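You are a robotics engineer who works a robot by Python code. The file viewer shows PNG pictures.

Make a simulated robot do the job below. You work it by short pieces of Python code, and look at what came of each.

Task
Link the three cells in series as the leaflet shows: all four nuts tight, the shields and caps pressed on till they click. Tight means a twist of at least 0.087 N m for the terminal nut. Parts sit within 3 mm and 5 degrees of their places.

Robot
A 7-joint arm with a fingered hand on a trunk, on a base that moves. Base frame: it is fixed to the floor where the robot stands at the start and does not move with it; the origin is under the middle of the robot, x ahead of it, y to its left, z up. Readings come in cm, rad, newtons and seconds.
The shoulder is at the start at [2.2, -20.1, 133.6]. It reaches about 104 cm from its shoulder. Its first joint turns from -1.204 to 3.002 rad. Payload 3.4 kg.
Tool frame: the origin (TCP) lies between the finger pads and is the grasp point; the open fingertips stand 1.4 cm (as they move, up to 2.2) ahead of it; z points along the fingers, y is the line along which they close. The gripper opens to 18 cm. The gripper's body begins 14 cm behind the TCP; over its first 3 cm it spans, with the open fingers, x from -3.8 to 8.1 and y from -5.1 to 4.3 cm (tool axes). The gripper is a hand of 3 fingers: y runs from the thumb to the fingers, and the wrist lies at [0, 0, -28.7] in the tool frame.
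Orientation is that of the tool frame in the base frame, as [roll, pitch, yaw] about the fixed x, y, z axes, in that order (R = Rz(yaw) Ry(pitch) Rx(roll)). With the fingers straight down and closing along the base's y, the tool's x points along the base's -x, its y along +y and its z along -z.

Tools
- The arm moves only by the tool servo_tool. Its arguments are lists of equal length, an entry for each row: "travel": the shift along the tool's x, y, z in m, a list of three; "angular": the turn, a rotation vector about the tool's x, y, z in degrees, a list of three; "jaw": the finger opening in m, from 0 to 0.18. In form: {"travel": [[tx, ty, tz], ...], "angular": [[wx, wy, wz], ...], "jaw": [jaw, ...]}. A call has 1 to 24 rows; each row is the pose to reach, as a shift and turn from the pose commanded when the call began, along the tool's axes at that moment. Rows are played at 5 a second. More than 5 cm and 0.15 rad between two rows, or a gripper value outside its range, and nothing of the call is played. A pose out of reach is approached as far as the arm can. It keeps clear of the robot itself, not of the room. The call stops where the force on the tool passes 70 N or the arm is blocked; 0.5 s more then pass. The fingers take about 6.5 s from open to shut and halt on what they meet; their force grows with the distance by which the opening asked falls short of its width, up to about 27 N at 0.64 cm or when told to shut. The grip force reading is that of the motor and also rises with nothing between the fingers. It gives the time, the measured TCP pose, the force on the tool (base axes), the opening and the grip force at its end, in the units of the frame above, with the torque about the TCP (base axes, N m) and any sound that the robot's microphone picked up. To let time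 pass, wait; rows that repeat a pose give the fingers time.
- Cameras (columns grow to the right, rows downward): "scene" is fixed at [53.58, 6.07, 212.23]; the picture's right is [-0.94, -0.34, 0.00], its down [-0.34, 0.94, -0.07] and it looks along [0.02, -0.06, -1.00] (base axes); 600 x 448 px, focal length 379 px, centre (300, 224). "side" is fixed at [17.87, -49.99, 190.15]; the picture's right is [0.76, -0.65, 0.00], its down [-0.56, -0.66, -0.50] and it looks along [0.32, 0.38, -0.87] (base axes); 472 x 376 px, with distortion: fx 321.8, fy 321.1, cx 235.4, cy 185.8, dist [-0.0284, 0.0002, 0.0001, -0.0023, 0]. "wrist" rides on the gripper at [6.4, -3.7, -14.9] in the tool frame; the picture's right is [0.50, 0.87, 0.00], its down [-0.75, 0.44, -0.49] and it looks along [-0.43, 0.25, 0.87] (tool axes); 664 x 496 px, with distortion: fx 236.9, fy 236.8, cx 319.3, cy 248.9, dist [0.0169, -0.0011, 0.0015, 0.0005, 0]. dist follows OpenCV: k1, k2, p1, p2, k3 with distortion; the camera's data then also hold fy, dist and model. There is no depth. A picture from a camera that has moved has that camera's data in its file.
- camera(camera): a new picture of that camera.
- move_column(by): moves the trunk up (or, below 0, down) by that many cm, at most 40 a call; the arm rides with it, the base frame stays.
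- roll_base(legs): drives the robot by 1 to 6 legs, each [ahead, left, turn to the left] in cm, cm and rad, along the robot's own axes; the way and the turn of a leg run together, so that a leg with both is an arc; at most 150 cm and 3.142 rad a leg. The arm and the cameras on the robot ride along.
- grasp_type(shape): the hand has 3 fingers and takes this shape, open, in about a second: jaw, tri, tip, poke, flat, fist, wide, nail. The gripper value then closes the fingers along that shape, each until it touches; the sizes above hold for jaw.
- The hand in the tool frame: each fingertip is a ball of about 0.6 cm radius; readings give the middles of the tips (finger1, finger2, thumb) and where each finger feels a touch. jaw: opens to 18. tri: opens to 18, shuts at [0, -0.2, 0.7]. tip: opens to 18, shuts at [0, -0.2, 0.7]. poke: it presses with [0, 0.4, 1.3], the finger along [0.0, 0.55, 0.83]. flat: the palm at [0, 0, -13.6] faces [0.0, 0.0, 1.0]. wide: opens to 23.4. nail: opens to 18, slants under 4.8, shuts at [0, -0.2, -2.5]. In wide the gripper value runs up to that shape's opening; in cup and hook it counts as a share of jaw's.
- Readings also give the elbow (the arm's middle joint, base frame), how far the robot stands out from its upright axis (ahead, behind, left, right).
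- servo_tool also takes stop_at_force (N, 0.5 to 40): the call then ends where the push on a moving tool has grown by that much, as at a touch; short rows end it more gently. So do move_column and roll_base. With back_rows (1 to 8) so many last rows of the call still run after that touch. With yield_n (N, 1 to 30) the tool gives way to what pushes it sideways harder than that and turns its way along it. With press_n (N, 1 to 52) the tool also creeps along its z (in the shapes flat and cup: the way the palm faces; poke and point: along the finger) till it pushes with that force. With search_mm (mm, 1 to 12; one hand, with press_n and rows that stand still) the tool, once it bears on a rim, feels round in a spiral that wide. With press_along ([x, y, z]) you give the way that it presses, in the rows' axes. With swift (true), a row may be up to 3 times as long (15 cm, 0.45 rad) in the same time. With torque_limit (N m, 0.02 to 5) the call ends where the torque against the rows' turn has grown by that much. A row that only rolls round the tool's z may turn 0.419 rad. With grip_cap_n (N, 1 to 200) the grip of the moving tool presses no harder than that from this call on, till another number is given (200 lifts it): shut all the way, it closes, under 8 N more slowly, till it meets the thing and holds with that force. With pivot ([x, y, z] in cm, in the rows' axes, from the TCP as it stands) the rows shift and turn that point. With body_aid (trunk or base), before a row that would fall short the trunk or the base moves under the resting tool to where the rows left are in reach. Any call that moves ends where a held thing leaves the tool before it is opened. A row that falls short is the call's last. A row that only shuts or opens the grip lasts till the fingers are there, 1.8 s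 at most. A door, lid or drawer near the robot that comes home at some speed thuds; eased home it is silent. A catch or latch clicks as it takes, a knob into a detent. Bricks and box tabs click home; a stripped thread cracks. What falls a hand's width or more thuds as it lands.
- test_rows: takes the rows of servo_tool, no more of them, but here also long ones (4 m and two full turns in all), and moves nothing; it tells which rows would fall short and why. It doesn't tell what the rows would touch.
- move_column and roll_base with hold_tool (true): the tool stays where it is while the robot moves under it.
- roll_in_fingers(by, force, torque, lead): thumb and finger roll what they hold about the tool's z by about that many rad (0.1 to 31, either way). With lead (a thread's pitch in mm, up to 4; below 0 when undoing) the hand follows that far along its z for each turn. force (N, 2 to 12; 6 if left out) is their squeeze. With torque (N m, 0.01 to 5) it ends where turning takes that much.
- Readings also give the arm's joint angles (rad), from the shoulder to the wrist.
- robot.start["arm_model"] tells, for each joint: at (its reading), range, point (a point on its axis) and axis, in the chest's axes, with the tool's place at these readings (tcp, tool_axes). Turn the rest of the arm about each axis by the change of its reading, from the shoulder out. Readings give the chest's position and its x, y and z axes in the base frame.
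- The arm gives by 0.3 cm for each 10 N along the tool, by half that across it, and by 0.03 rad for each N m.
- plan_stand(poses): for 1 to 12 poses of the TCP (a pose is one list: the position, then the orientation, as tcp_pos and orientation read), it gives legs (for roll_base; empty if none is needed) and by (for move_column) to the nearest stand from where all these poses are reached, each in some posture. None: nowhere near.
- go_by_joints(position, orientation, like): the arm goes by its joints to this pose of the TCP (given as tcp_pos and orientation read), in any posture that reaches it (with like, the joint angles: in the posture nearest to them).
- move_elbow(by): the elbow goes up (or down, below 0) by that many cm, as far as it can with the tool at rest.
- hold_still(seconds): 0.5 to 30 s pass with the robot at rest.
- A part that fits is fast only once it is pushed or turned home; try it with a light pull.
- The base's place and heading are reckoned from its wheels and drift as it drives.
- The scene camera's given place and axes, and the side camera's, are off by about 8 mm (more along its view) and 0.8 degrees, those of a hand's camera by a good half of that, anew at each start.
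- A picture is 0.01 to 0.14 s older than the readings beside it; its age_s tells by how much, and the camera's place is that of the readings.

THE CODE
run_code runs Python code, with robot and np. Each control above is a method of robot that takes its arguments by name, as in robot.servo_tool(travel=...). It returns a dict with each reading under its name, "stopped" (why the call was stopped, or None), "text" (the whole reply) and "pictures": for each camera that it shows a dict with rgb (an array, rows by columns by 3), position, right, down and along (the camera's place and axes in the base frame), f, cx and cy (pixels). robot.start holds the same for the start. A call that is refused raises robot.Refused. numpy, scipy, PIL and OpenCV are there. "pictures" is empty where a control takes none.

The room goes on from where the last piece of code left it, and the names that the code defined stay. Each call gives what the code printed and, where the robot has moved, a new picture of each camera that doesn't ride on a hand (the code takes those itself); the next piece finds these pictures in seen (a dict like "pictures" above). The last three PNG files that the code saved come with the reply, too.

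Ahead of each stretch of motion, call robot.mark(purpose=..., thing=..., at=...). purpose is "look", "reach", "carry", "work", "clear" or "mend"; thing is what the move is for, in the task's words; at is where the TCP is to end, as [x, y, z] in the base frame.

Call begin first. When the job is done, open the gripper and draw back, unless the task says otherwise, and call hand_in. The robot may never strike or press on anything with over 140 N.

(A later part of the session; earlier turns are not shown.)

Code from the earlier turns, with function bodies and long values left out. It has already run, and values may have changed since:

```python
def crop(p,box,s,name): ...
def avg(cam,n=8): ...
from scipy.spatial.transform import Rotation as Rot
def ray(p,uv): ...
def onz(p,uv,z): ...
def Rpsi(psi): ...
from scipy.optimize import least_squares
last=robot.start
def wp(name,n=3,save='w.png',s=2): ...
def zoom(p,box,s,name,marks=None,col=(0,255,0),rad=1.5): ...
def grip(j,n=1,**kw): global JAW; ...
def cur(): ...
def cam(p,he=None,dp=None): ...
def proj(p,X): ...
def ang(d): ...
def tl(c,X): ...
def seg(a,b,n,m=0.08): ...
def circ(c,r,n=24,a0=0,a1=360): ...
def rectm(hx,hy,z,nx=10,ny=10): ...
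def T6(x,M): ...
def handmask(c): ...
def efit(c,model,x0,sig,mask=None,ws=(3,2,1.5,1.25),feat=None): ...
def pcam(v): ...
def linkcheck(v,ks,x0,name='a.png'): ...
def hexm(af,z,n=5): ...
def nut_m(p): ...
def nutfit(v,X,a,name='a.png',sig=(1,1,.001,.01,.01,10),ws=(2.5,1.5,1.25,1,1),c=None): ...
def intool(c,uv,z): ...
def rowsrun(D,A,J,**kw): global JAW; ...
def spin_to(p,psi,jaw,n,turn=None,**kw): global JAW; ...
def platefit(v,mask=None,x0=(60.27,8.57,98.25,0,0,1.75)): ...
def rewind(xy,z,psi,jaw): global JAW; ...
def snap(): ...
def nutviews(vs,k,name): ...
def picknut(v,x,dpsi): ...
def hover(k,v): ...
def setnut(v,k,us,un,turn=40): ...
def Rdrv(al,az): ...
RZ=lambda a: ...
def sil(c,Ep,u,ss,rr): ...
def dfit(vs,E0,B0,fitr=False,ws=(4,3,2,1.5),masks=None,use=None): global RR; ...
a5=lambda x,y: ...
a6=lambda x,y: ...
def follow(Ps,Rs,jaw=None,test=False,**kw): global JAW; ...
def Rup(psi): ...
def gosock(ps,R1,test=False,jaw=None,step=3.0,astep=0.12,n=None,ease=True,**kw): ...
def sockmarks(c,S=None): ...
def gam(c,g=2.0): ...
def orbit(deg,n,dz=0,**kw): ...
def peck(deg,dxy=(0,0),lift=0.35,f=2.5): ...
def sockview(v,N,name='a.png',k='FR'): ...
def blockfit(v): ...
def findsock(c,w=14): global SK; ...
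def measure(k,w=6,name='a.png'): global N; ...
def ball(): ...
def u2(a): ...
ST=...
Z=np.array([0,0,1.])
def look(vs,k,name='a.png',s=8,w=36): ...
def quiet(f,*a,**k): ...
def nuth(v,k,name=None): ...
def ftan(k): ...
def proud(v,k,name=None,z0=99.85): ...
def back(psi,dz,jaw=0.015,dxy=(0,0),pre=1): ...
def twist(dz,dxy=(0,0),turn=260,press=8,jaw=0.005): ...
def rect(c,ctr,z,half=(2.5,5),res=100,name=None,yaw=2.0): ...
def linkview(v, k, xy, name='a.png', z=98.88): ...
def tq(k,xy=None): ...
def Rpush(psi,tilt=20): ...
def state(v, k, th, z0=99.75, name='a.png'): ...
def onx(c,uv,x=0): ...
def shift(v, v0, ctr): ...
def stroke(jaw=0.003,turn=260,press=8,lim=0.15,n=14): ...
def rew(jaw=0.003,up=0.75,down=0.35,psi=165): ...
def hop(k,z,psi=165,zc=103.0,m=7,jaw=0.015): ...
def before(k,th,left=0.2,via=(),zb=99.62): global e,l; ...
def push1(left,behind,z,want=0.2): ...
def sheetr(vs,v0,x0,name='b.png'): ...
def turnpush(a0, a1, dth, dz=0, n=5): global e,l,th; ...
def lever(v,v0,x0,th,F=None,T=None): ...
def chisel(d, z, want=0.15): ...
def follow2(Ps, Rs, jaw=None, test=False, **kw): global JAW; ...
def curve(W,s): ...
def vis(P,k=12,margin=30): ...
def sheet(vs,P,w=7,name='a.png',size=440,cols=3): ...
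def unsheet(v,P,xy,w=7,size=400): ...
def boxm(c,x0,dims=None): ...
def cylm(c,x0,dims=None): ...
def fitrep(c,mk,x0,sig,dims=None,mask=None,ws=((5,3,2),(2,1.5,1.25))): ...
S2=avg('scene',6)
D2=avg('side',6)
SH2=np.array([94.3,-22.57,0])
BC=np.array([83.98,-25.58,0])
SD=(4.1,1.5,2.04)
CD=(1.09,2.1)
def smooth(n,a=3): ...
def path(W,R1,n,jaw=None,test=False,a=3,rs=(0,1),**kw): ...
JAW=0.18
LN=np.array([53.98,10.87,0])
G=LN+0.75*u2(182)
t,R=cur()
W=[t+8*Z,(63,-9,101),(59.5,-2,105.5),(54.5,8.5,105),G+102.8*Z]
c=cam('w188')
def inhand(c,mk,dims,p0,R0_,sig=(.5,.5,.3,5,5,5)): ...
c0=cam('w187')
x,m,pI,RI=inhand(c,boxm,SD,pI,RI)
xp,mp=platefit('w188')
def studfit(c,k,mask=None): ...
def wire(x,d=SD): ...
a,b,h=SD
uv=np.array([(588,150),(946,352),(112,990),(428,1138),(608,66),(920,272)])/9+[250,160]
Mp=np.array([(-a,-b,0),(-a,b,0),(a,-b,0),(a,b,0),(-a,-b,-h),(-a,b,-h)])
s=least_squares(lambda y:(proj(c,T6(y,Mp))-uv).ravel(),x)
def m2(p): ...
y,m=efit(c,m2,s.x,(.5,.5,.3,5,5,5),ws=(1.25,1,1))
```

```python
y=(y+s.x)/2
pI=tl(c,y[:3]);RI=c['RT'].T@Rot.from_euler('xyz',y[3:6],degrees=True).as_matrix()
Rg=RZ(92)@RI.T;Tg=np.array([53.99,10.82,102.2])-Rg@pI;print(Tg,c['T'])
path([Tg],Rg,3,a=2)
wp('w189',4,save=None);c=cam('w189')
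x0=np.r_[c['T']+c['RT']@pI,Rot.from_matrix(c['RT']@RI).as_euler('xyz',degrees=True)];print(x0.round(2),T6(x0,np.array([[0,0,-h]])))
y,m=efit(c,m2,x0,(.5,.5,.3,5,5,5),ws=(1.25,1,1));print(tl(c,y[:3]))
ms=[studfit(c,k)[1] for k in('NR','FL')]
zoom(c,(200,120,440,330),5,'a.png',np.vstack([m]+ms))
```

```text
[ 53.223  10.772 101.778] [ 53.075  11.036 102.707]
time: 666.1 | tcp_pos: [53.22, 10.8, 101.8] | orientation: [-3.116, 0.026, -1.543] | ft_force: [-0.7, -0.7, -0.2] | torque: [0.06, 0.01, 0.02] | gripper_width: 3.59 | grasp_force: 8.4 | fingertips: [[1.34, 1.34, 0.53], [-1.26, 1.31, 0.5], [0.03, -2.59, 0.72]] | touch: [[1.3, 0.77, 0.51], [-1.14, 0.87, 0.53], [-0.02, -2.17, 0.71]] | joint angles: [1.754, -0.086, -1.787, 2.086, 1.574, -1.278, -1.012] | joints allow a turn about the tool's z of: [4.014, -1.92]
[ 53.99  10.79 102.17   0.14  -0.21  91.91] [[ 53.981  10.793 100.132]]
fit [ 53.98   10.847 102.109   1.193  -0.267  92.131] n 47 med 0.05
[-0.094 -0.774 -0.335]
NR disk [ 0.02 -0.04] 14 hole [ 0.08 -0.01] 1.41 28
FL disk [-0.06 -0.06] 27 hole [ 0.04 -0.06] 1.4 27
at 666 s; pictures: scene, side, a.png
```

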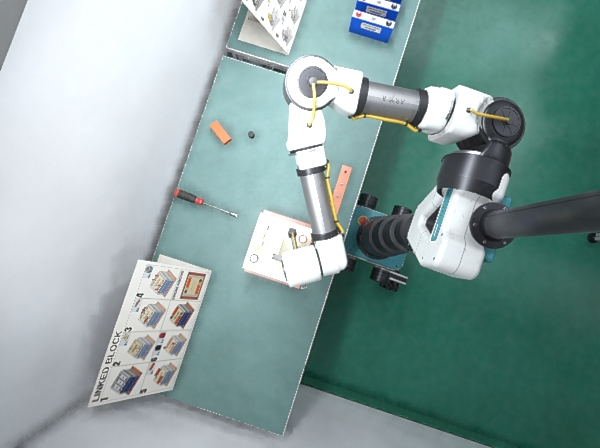

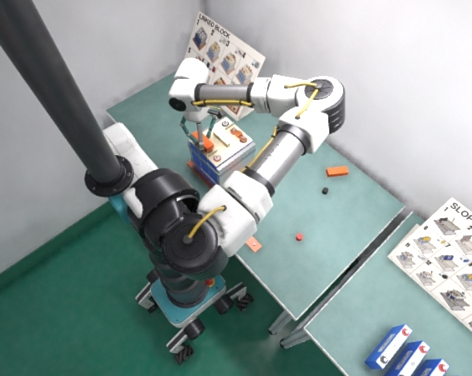

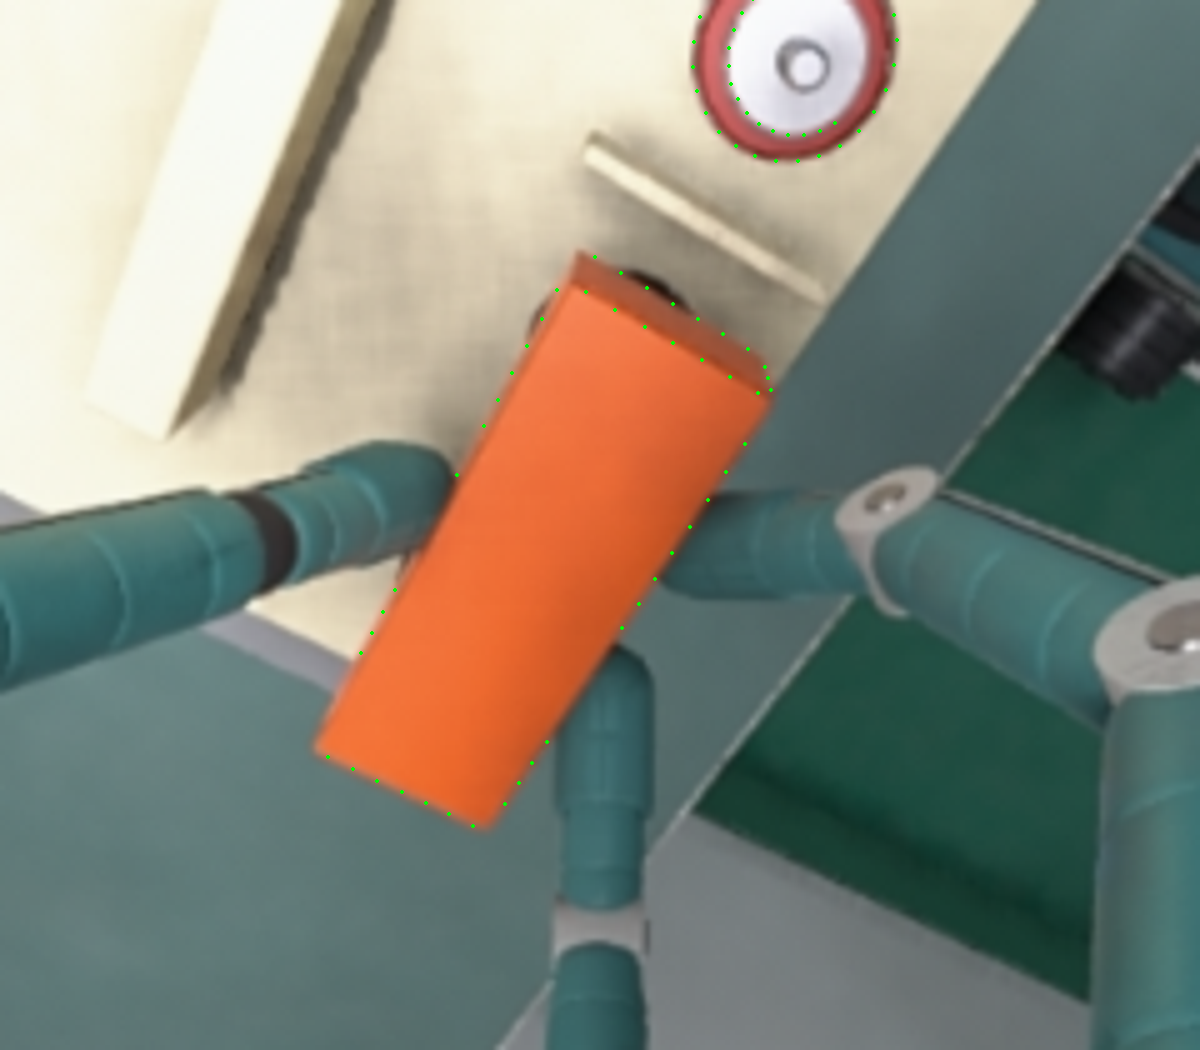

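```python
r=rowsrun([-z*Z for z in (0.3,0.6,0.9,1.15,1.4,1.6,1.8,2.0,2.15)],[0]*9,JAW,stop_at_force=4)
def shv(v,ks=('NR',),save='a.png'):
    global c,y
    wp(v,4,save=None);c=cam(v)
    x0=np.r_[c['T']+c['RT']@pI,Rot.from_matrix(c['RT']@RI).as_euler('xyz',degrees=True)];print('as held',x0.round(2))
    y,m=efit(c,m2,x0,(.5,.5,.3,5,5,5),ws=(3,2,1.25,1,1));print('in tool',tl(c,y[:3]),'bottom',T6(y,np.array([[0,0,-SD[2]]])))
    ms=[studfit(c,k)[1] for k in ks]
    zoom(c,(200,120,440,330),5,save,np.vstack([m]+ms))
shv('w190')
```

```text
time: 668.4 | tcp_pos: [53.28, 10.54, 100.06] | orientation: [-3.114, 0.024, -1.543] | ft_force: [1.3, 0.1, 0.0] | torque: [0.01, -0.06, 0.04] | gripper_width: 3.53 | grasp_force: 8.2 | fingertips: [[1.34, 1.34, 0.53], [-1.32, 1.29, 0.53], [0.03, -2.59, 0.72]] | touch: [[1.36, 0.76, 0.5], [-1.3, 0.88, 0.48], [0.0, -2.19, 0.61]] | joint angles: [1.73, -0.091, -1.819, 2.08, 1.539, -1.264, -1.004] | joints allow a turn about the tool's z of: [4.014, -1.92] | heard: snap | stopped in row 9: the force on the tool changed by as much as was asked; the commanded pose now lies on the row's line, as far along as the tool got
as held [ 54.05  10.71 100.5    0.05  -0.19  91.91]
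fit [ 54.035  10.804 100.383   0.5     0.244  91.577] n 49 med 0.04
in tool [-0.127 -0.766 -0.28 ] bottom [[54.017 10.795 98.343]]
NR disk [ 0.04 -0.06] 14 hole [ 0.12 -0.03] 1.41 27
at 668 s; pictures: scene, side, a.png
```

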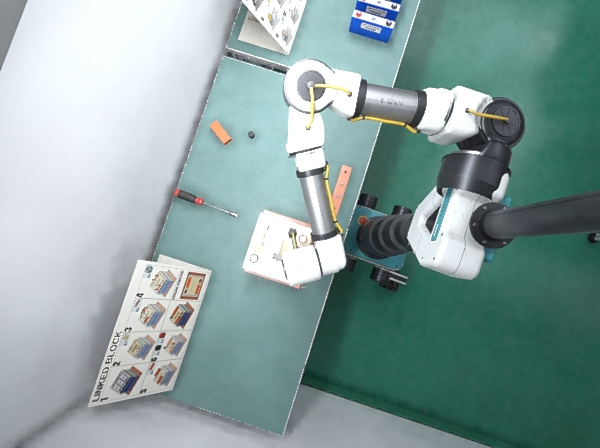

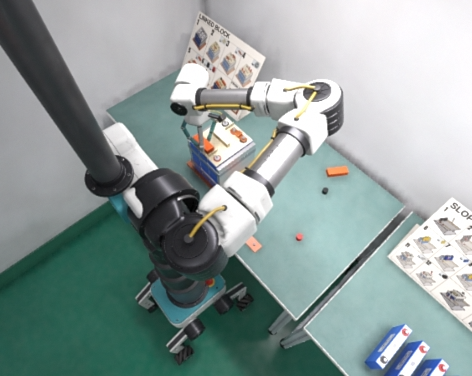

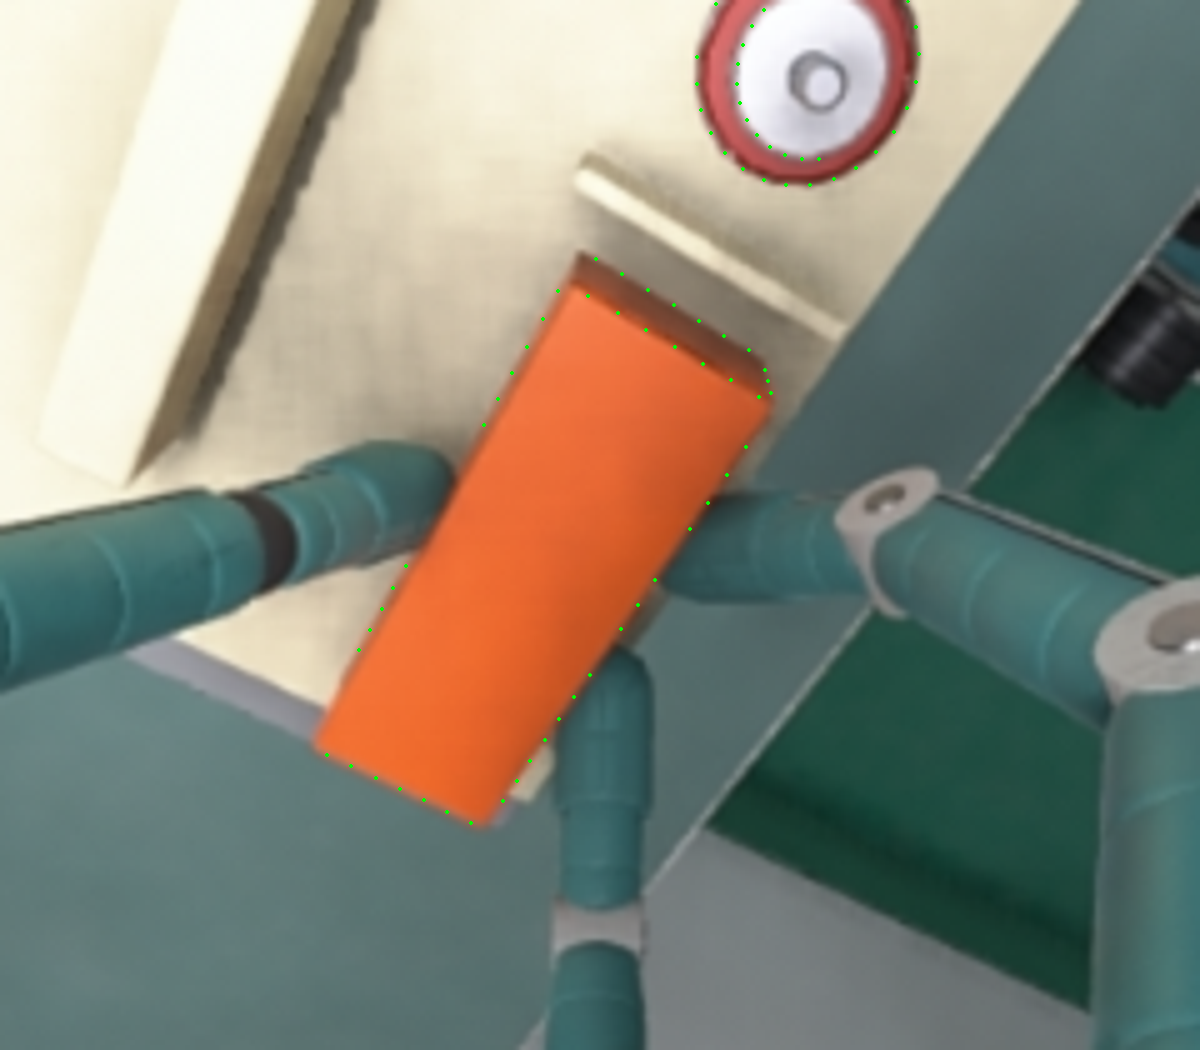

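```python
robot.mark(purpose="work",thing="first shield",at=[53.3,10.6,100.1])
r=rowsrun([-z*Z for z in (0.2,0.4,0.5,0.5)],[0]*4,JAW)
r=rowsrun([z*Z for z in (0.3,0.55,0.7,0.8,0.8,0.8)],[0]*6,JAW)
shv('w191')
```

```text
time: 669.5 | tcp_pos: [53.32, 10.72, 100.08] | orientation: [-3.113, 0.025, -1.544] | ft_force: [0.8, -0.4, 8.0] | torque: [0.01, -0.06, -0.06] | gripper_width: 3.6 | grasp_force: 8.4 | fingertips: [[1.34, 1.34, 0.53], [-1.25, 1.34, 0.5], [0.03, -2.59, 0.72]] | touch: [[1.31, 0.83, 0.5], [-1.14, 0.88, 0.49], [0.04, -2.27, 0.65]] | joint angles: [1.726, -0.093, -1.822, 2.079, 1.534, -1.262, -1.004] | joints allow a turn about the tool's z of: [4.014, -1.92]
time: 670.9 | tcp_pos: [53.26, 10.71, 100.28] | orientation: [-3.115, 0.023, -1.544] | ft_force: [0.3, 0.0, -5.1] | mean force: [0.87, -0.34, -5.67] | torque: [-0.04, 0.04, 0.01] | gripper_width: 3.57 | grasp_force: 6.5 | fingertips: [[1.31, 1.28, 0.59], [-1.3, 1.37, 0.52], [0.03, -2.59, 0.72]] | touch: [[1.31, 0.8, 0.66], [-1.23, 0.81, 0.47], [0.03, -2.21, 0.77]] | joint angles: [1.73, -0.091, -1.815, 2.08, 1.543, -1.267, -1.005] | joints allow a turn about the tool's z of: [4.014, -1.92]
as held [ 54.03  10.75 100.69   0.13  -0.07  91.86]
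fit [ 54.022  10.838 100.493   0.626   0.485  91.509] n 48 med 0.04
in tool [-0.115 -0.771 -0.203] bottom [[54.    10.82  98.453]]
NR disk [ 0.01 -0.02] 11 hole [0.09 0.  ] 1.42 25
at 671 s; pictures: scene, side, a.png
```

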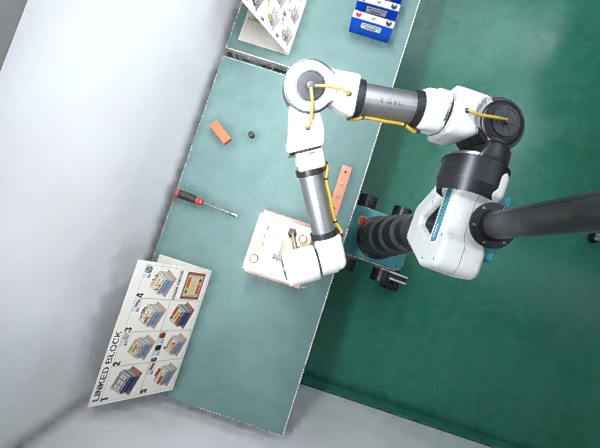

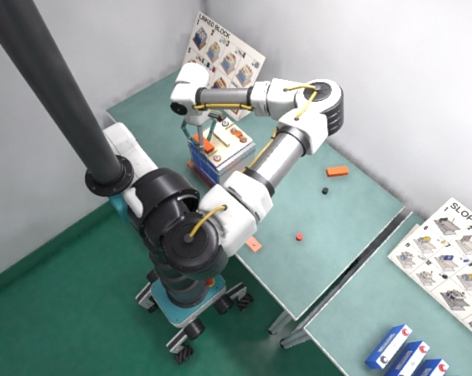

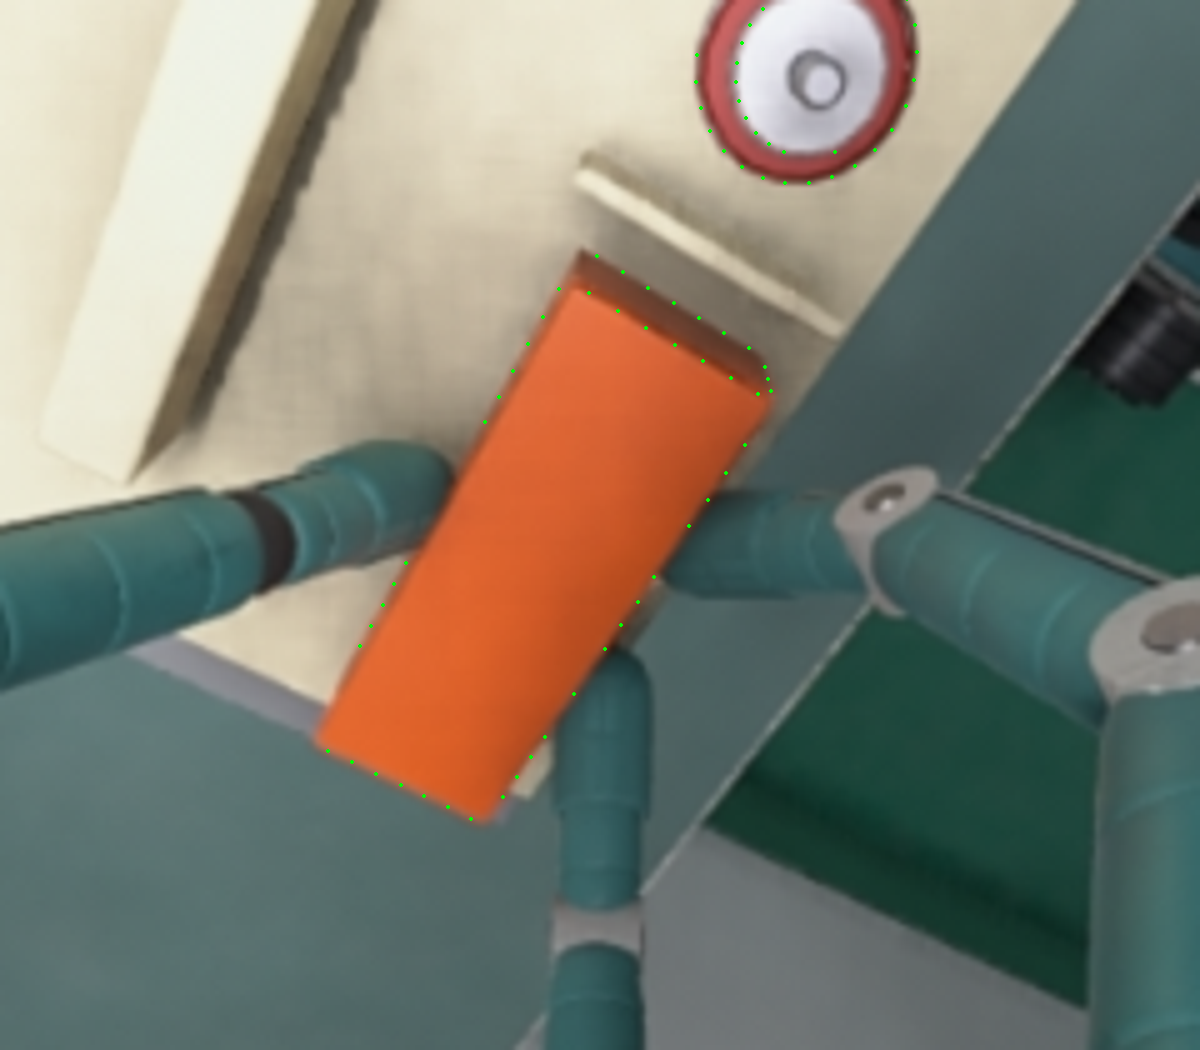

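```python
P=(94.3,-22.5,81.5)
for v,pts in (('w16',[(72,304),(365,349)]),('w17',[(402,310),(715,362)])):
    print(v,[onz(cam(v),unsheet(v,P,p),80.08)[:2].round(2) for p in pts])
for p in [(0,622),(190,742)]: print(onz(cam('w186'),np.array(p)/2,80.08).round(2))
for p in [(0,692),(150,808)]: print(onz(cam('w187'),np.array(p)/2,80.08).round(2))
for p in [(226,40),(172,195),(155,255)]: print(onz(S2,p,80.08).round(2))
im=S2['rgb'].astype(float);im=np.clip((im-60)*1.3,0,255).astype(np.uint8);crop(im,(0,0,600,448),2.5,'a.png')
im=D2['rgb'].astype(float);im=np.clip((im-60)*1.3,0,255).astype(np.uint8);crop(im,(0,0,472,376),3,'b.png')
```

```text
w16 [array([102.95, -30.21]), array([102.62, -18.9 ])]
w17 [array([103.16, -32.11]), array([102.7, -20.3])]
[102.69 -12.57  80.08]
[102.13   0.3   80.08]
[ 99.15 -10.45  80.08]
[101.6    0.66  80.08]
[104.18 -55.76  80.08]
[102.3    3.48  80.08]
[100.33  25.1   80.08]
at 671 s; pictures: a.png, b.png
```

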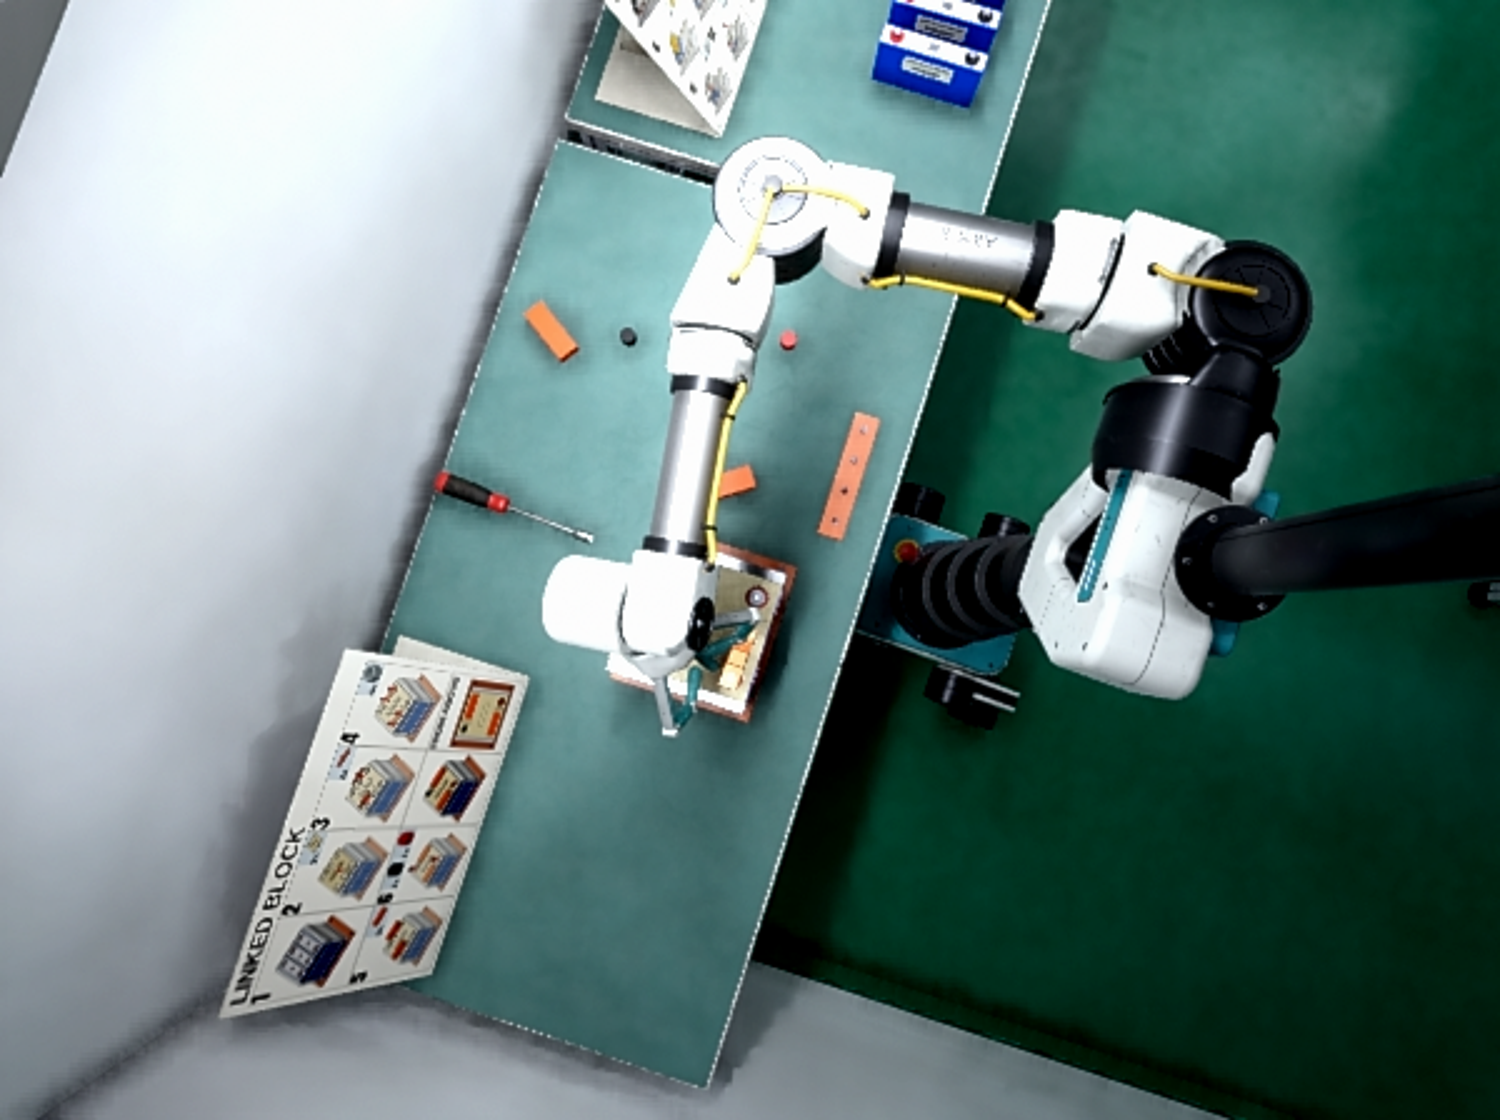

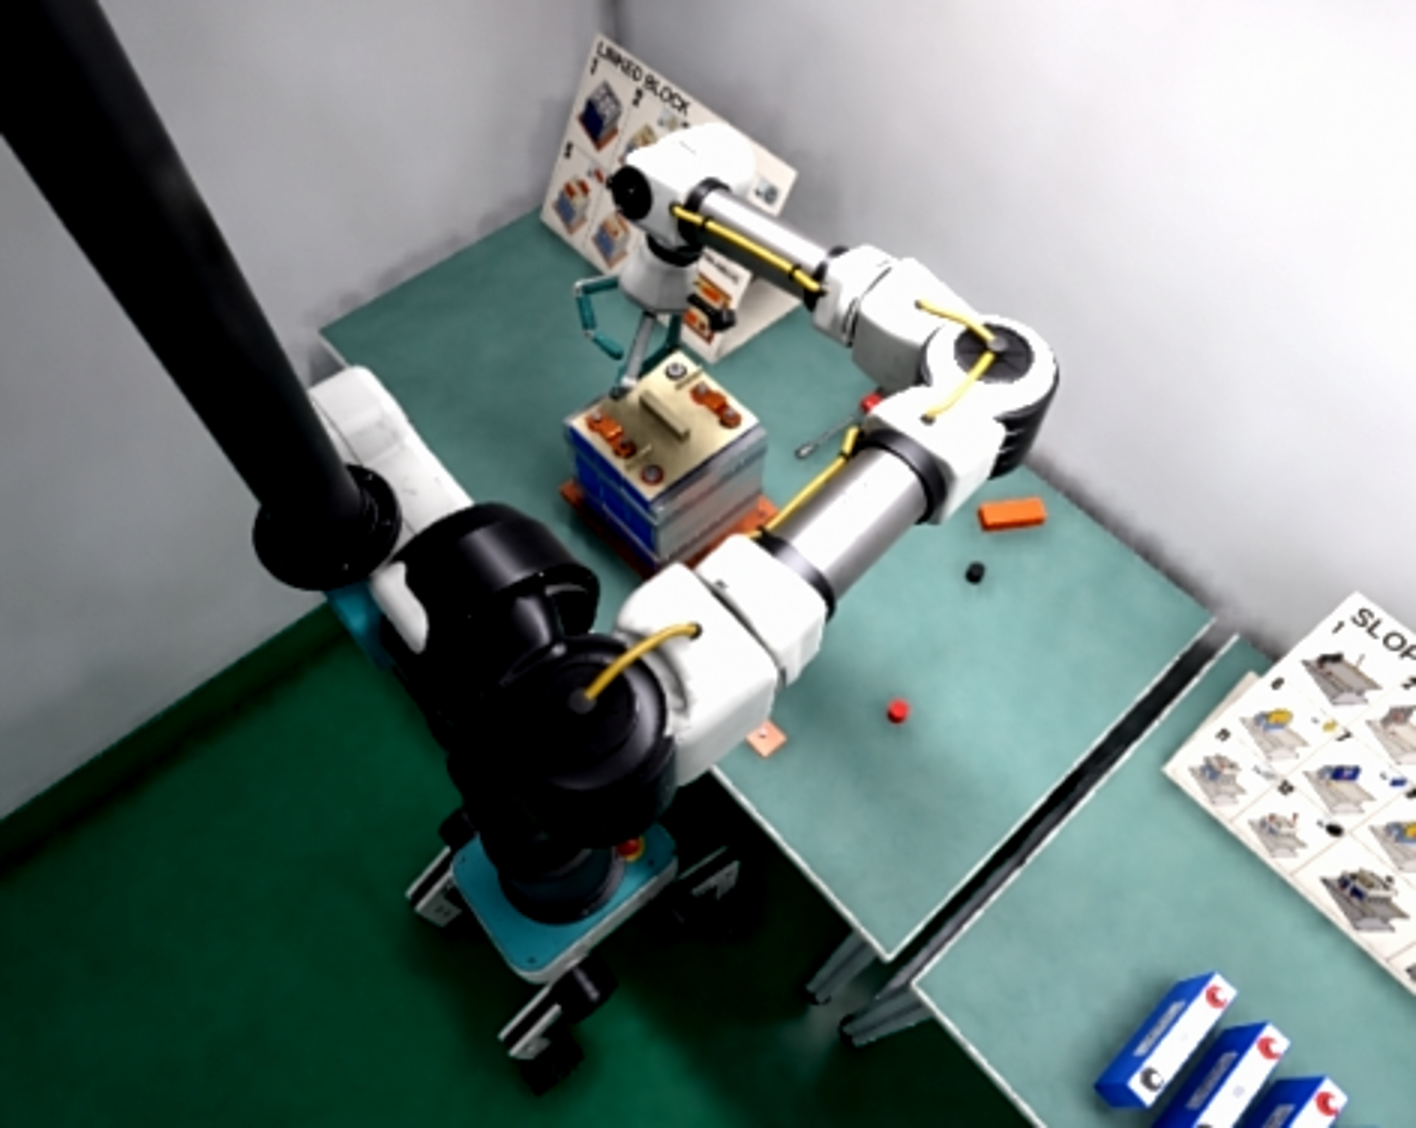

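```python
for v,ps in (('w186',[(295,468),(245,470),(482,445)]),('w187',[(332,472),(282,480)])):
    cc=cam(v)
    for p in ps:
        o,d=ray(cc,np.array(p)/2);o=tl(cc,o);d=d@cc['RT'];print(v,(o+d*(0.65-o[0])/d[0]).round(2))
for psi,lean in((-31.7,0),(-31.7,6),(148.3,6)):
    Rg=Rot.from_rotvec(-np.radians(lean)*u2(58.3)).as_matrix()@Rpsi(psi);G=SH2+0.7*u2(90+psi)-0.9*u2(-31.7)+82*Z
    print(psi,lean,Rg[:,2].round(2),G.round(1));print(path([(55,8,105),(72,-6,102),(89,-19,92),G],Rg,24,0.055,test=True))
```

```text
w186 [ 0.65 -7.22 -7.41]
w186 [ 0.65 -7.68 -7.96]
w186 [ 0.65 -4.79 -3.6 ]
w187 [ 0.65 -6.74 -7.1 ]
w187 [ 0.65 -7.17 -7.84]
-31.7 0 [ 0.  0. -1.] [ 93.9 -21.5  82. ]
every row is in reach
fingertips at the last pose, as now bent (base frame): [[93.6, -19.7, 81.6], [95.8, -21.0, 81.7], [92.7, -23.7, 81.5]]
-31.7 6 [ 0.09 -0.05 -0.99] [ 93.9 -21.5  82. ]
every row is in reach
fingertips at the last pose, as now bent (base frame): [[93.7, -19.7, 81.5], [95.9, -21.1, 81.9], [92.7, -23.7, 81.5]]
148.3 6 [ 0.09 -0.05 -0.99] [ 93.2 -22.7  82. ]
would fall short: row 21, 22, 23, 24 (row 21: joint 7 at its end (1 is at the shoulder); short by 2.0 cm and 0.035 rad; another posture of the arm reaches the last pose; with body_aid the robot looks for a place from which the rows are in reach)
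fingertips at the last pose, as now bent (base frame): [[93.8, -24.5, 81.8], [91.6, -23.1, 81.6], [94.7, -20.5, 81.5]]
at 671 s; pictures: scene, side
```

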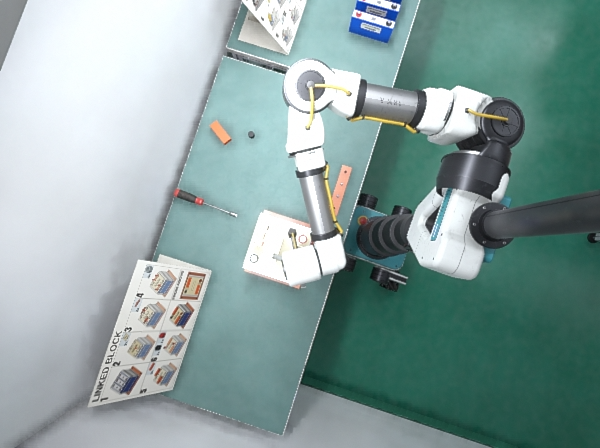

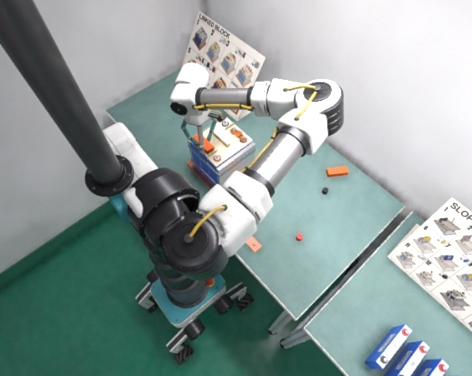

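```python
robot.mark(purpose="clear",thing="first shield",at=[53.3,10.7,104])
rowsrun([-0.25*Z]*4,[0]*4,0.056)
Rg2=Rot.from_rotvec(-np.radians(5)*u2(58.3)).as_matrix()@Rpsi(-31.7);G2=SH2+0.7*u2(58.3)-0.85*u2(-31.7)+82*Z
robot.mark(purpose="reach",thing="second shield",at=G2.round(1).tolist())
t,R=cur()
W=[t+3*Z,(58,6,105),(73,-7,102),(87.5,-18.5,92),G2+4.3*Z-1.5*u2(-31.7)]
print(path(W,Rg2,23,0.056,test=True,rs=(0.04,0.95)))
if last['gripper_width']>5: path(W,Rg2,23,0.056,rs=(0.04,0.95))
wp('w192',4);c=cam('w192')
x,m=fitrep(c,boxm,[*SH2[:2],82.14,0,0,-31.7],[1,1,.001,.001,.001,5],SD,handmask(c));print(x.round(2),len(m),tl(c,x[:3]))
```

```text
time: 672.2 | tcp_pos: [53.46, 10.61, 100.29] | orientation: [-3.114, 0.023, -1.541] | ft_force: [-0.2, 0.1, -0.6] | mean force: [-0.21, -0.22, -0.46] | torque: [-0.02, 0.01, 0.01] | gripper_width: 5.55 | grasp_force: 0.1 | fingertips: [[2.91, 1.7, 0.67], [-2.88, 1.61, 0.71], [0.01, -3.32, 0.67]] | joint angles: [1.728, -0.089, -1.817, 2.08, 1.539, -1.265, -1.005] | joints allow a turn about the tool's z of: [4.014, -1.92]
every row is in reach
fingertips at the last pose, as now bent (base frame): [[91.1, -17.8, 85.4], [96.0, -20.8, 85.9], [90.9, -23.6, 85.7]]
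time: 677.5 | tcp_pos: [92.51, -20.81, 86.31] | orientation: [3.137, 0.086, 2.585] | ft_force: [0.8, -1.1, 0.3] | torque: [0.01, 0.01, -0.03] | gripper_width: 5.54 | grasp_force: 0.2 | fingertips: [[3.03, 1.62, 0.82], [-3.01, 1.65, 0.66], [0.01, -3.32, 0.67]] | joint angles: [1.471, 0.305, -1.957, 1.21, 1.527, -1.136, -0.061] | joints allow a turn about the tool's z of: [2.967, -2.793]
[ 94.38 -22.61  82.14   0.     0.   -31.95] 45 [-2.174 -0.556  4.354]
at 677 s; pictures: scene, side, w.png
```

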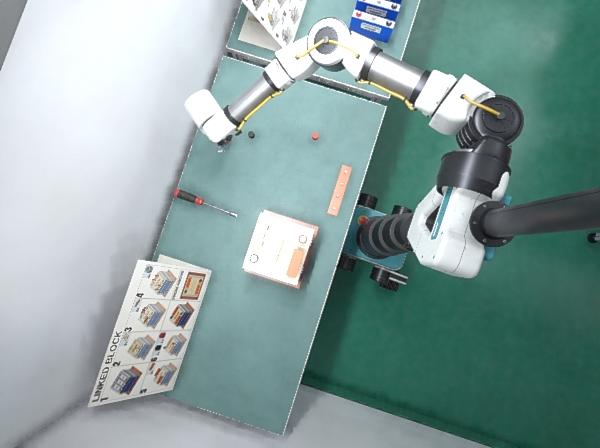

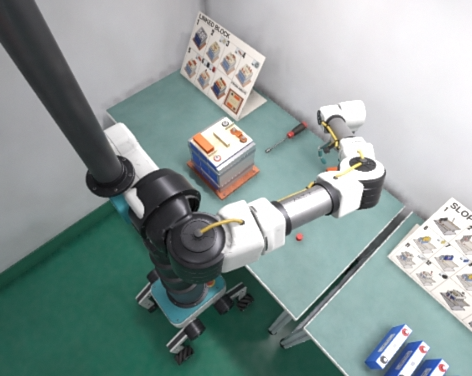

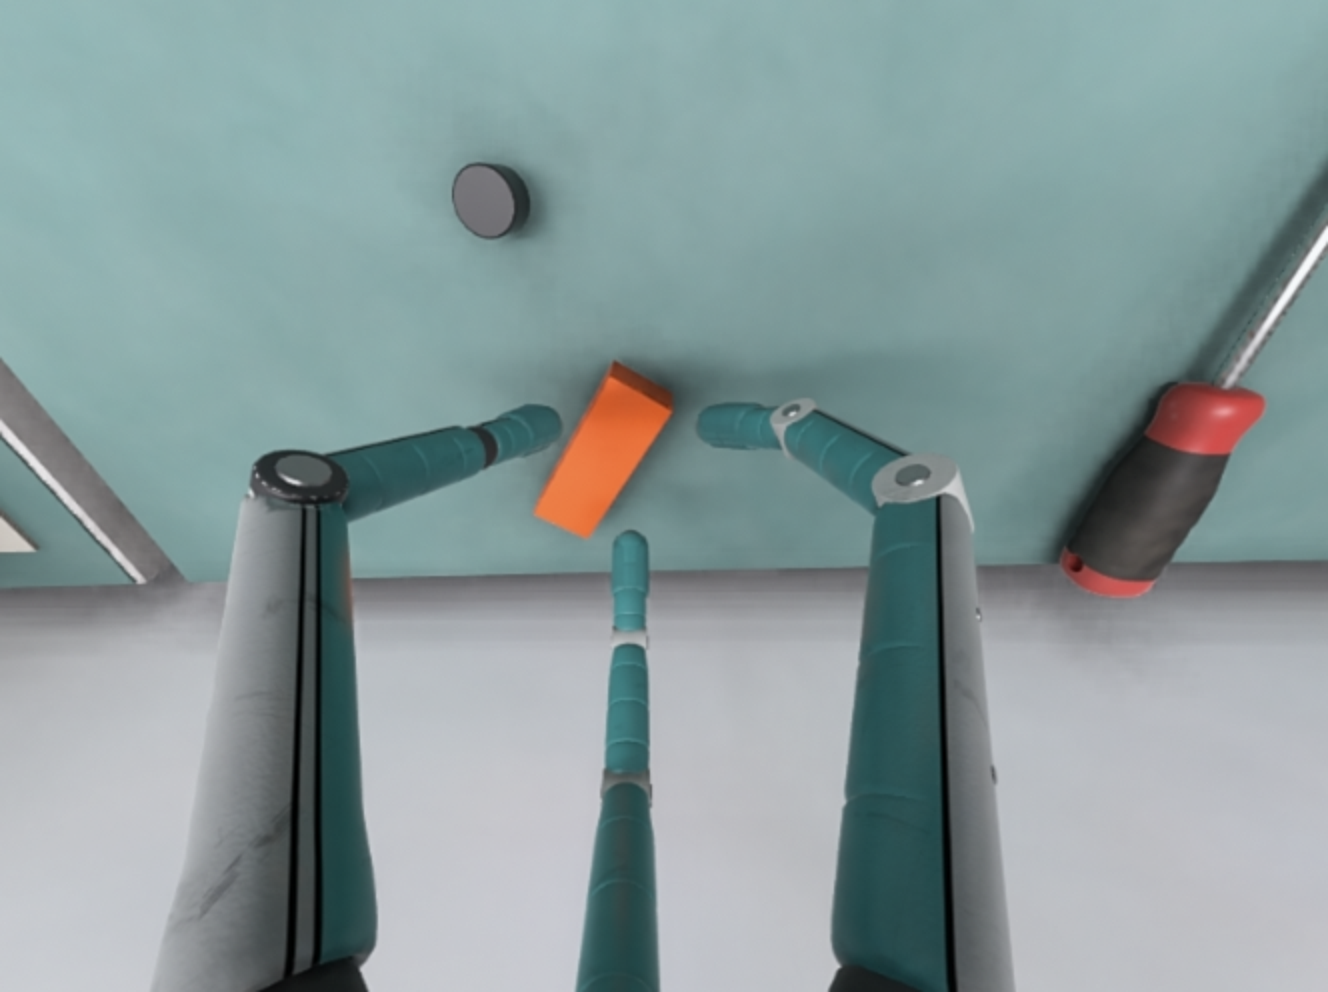

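```python
S3=avg('scene',4);crop(S3,(170,70,270,170),9,'a.png')
print(last['elbow'],c['T']-28.7*c['RT'][:,2])
print([onz(S3,p,z).round(1) for p in((184,100),(204,89)) for z in(113,117)])
print([onz(c,np.array(p)/2,80.08).round(2) for p in((195,581),(500,575),(800,568),(1040,565),(1300,561))])
xb,m=fitrep(c,cylm,[*BC[:2],82.1,0,0,0,*CD],[1,1,.001,.001,.001,.001,.3,.3]);print(xb.round(2))
```

```text
[62.17, -38.92, 129.4] [ 90.37  -19.579 114.887]
[array([ 96.3, -20.9, 113. ]), array([ 94.6, -19.8, 117. ]), array([ 92.4, -25.6, 113. ]), array([ 90.8, -24.3, 117. ])]
[array([103.58, -48.9 ,  80.08]), array([103.11, -29.5 ,  80.08]), array([102.48, -11.74,  80.08]), array([102.13,   1.18,  80.08]), array([101.68,  13.77,  80.08])]
[ 84.01 -25.63  82.1    0.    -0.    -0.     1.1    2.16]
at 677 s; pictures: a.png
```

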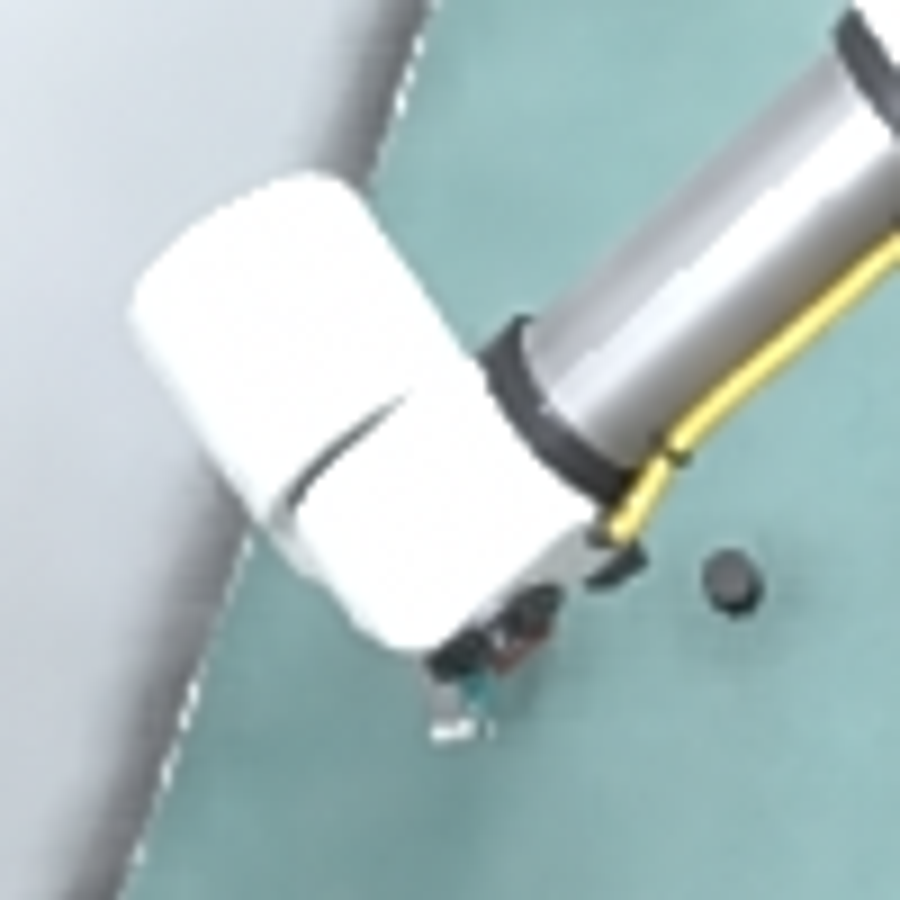

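```python
Rg2=Rot.from_rotvec(-np.radians(5)*u2(58.1)).as_matrix()@Rpsi(-31.9);G2=np.array([94.38,-22.61,0])+0.72*u2(58.1)-0.8*u2(-31.9)+81.98*Z
r=path([G2],Rg2,5,0.053,a=2,stop_at_force=6)
if not r['stopped']:
    grip(0.034,2,grip_cap_n=9)
wp('w193',4);c=cam('w193')
y,m=efit(c,m2,[94.38,-22.61,82.14,0,0,-31.9],(.5,.5,.3,5,5,5),ws=(4,3,2,1.25,1,1));print(tl(c,y[:3]))
zoom(c,(200,120,440,330),5,'a.png',m)
```

```text
time: 679.9 | tcp_pos: [94.29, -21.32, 81.95] | orientation: [-3.141, 0.088, 2.588] | ft_force: [-0.5, 0.5, -0.2] | torque: [0.02, 0.0, -0.02] | gripper_width: 5.26 | grasp_force: 0.1 | fingertips: [[2.8, 1.58, 0.8], [-2.82, 1.62, 0.69], [-0.02, -3.25, 0.69]] | joint angles: [1.379, 0.225, -1.941, 1.0, 1.525, -1.103, -0.173] | joints allow a turn about the tool's z of: [3.142, -2.793]
time: 681.4 | tcp_pos: [94.3, -21.44, 81.99] | orientation: [-3.141, 0.09, 2.589] | ft_force: [0.0, 0.4, -0.2] | mean force: [-0.38, -0.09, 0.08] | torque: [0.02, 0.03, 0.01] | gripper_width: 3.64 | grasp_force: 9.3 | fingertips: [[1.26, 1.21, 0.53], [-1.3, 1.23, 0.58], [0.04, -2.65, 0.72]] | touch: [[1.35, 0.81, 0.42], [-1.28, 0.76, 0.48], [-0.01, -2.38, 0.71]] | joint angles: [1.377, 0.225, -1.941, 0.998, 1.525, -1.101, -0.173] | joints allow a turn about the tool's z of: [3.142, -2.793]
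fit [ 94.415 -22.489  82.239   3.64    0.414 -31.655] n 48 med 0.07
[-0.683 -0.845 -0.24 ]
at 681 s; pictures: scene, side, w.png, a.png
```

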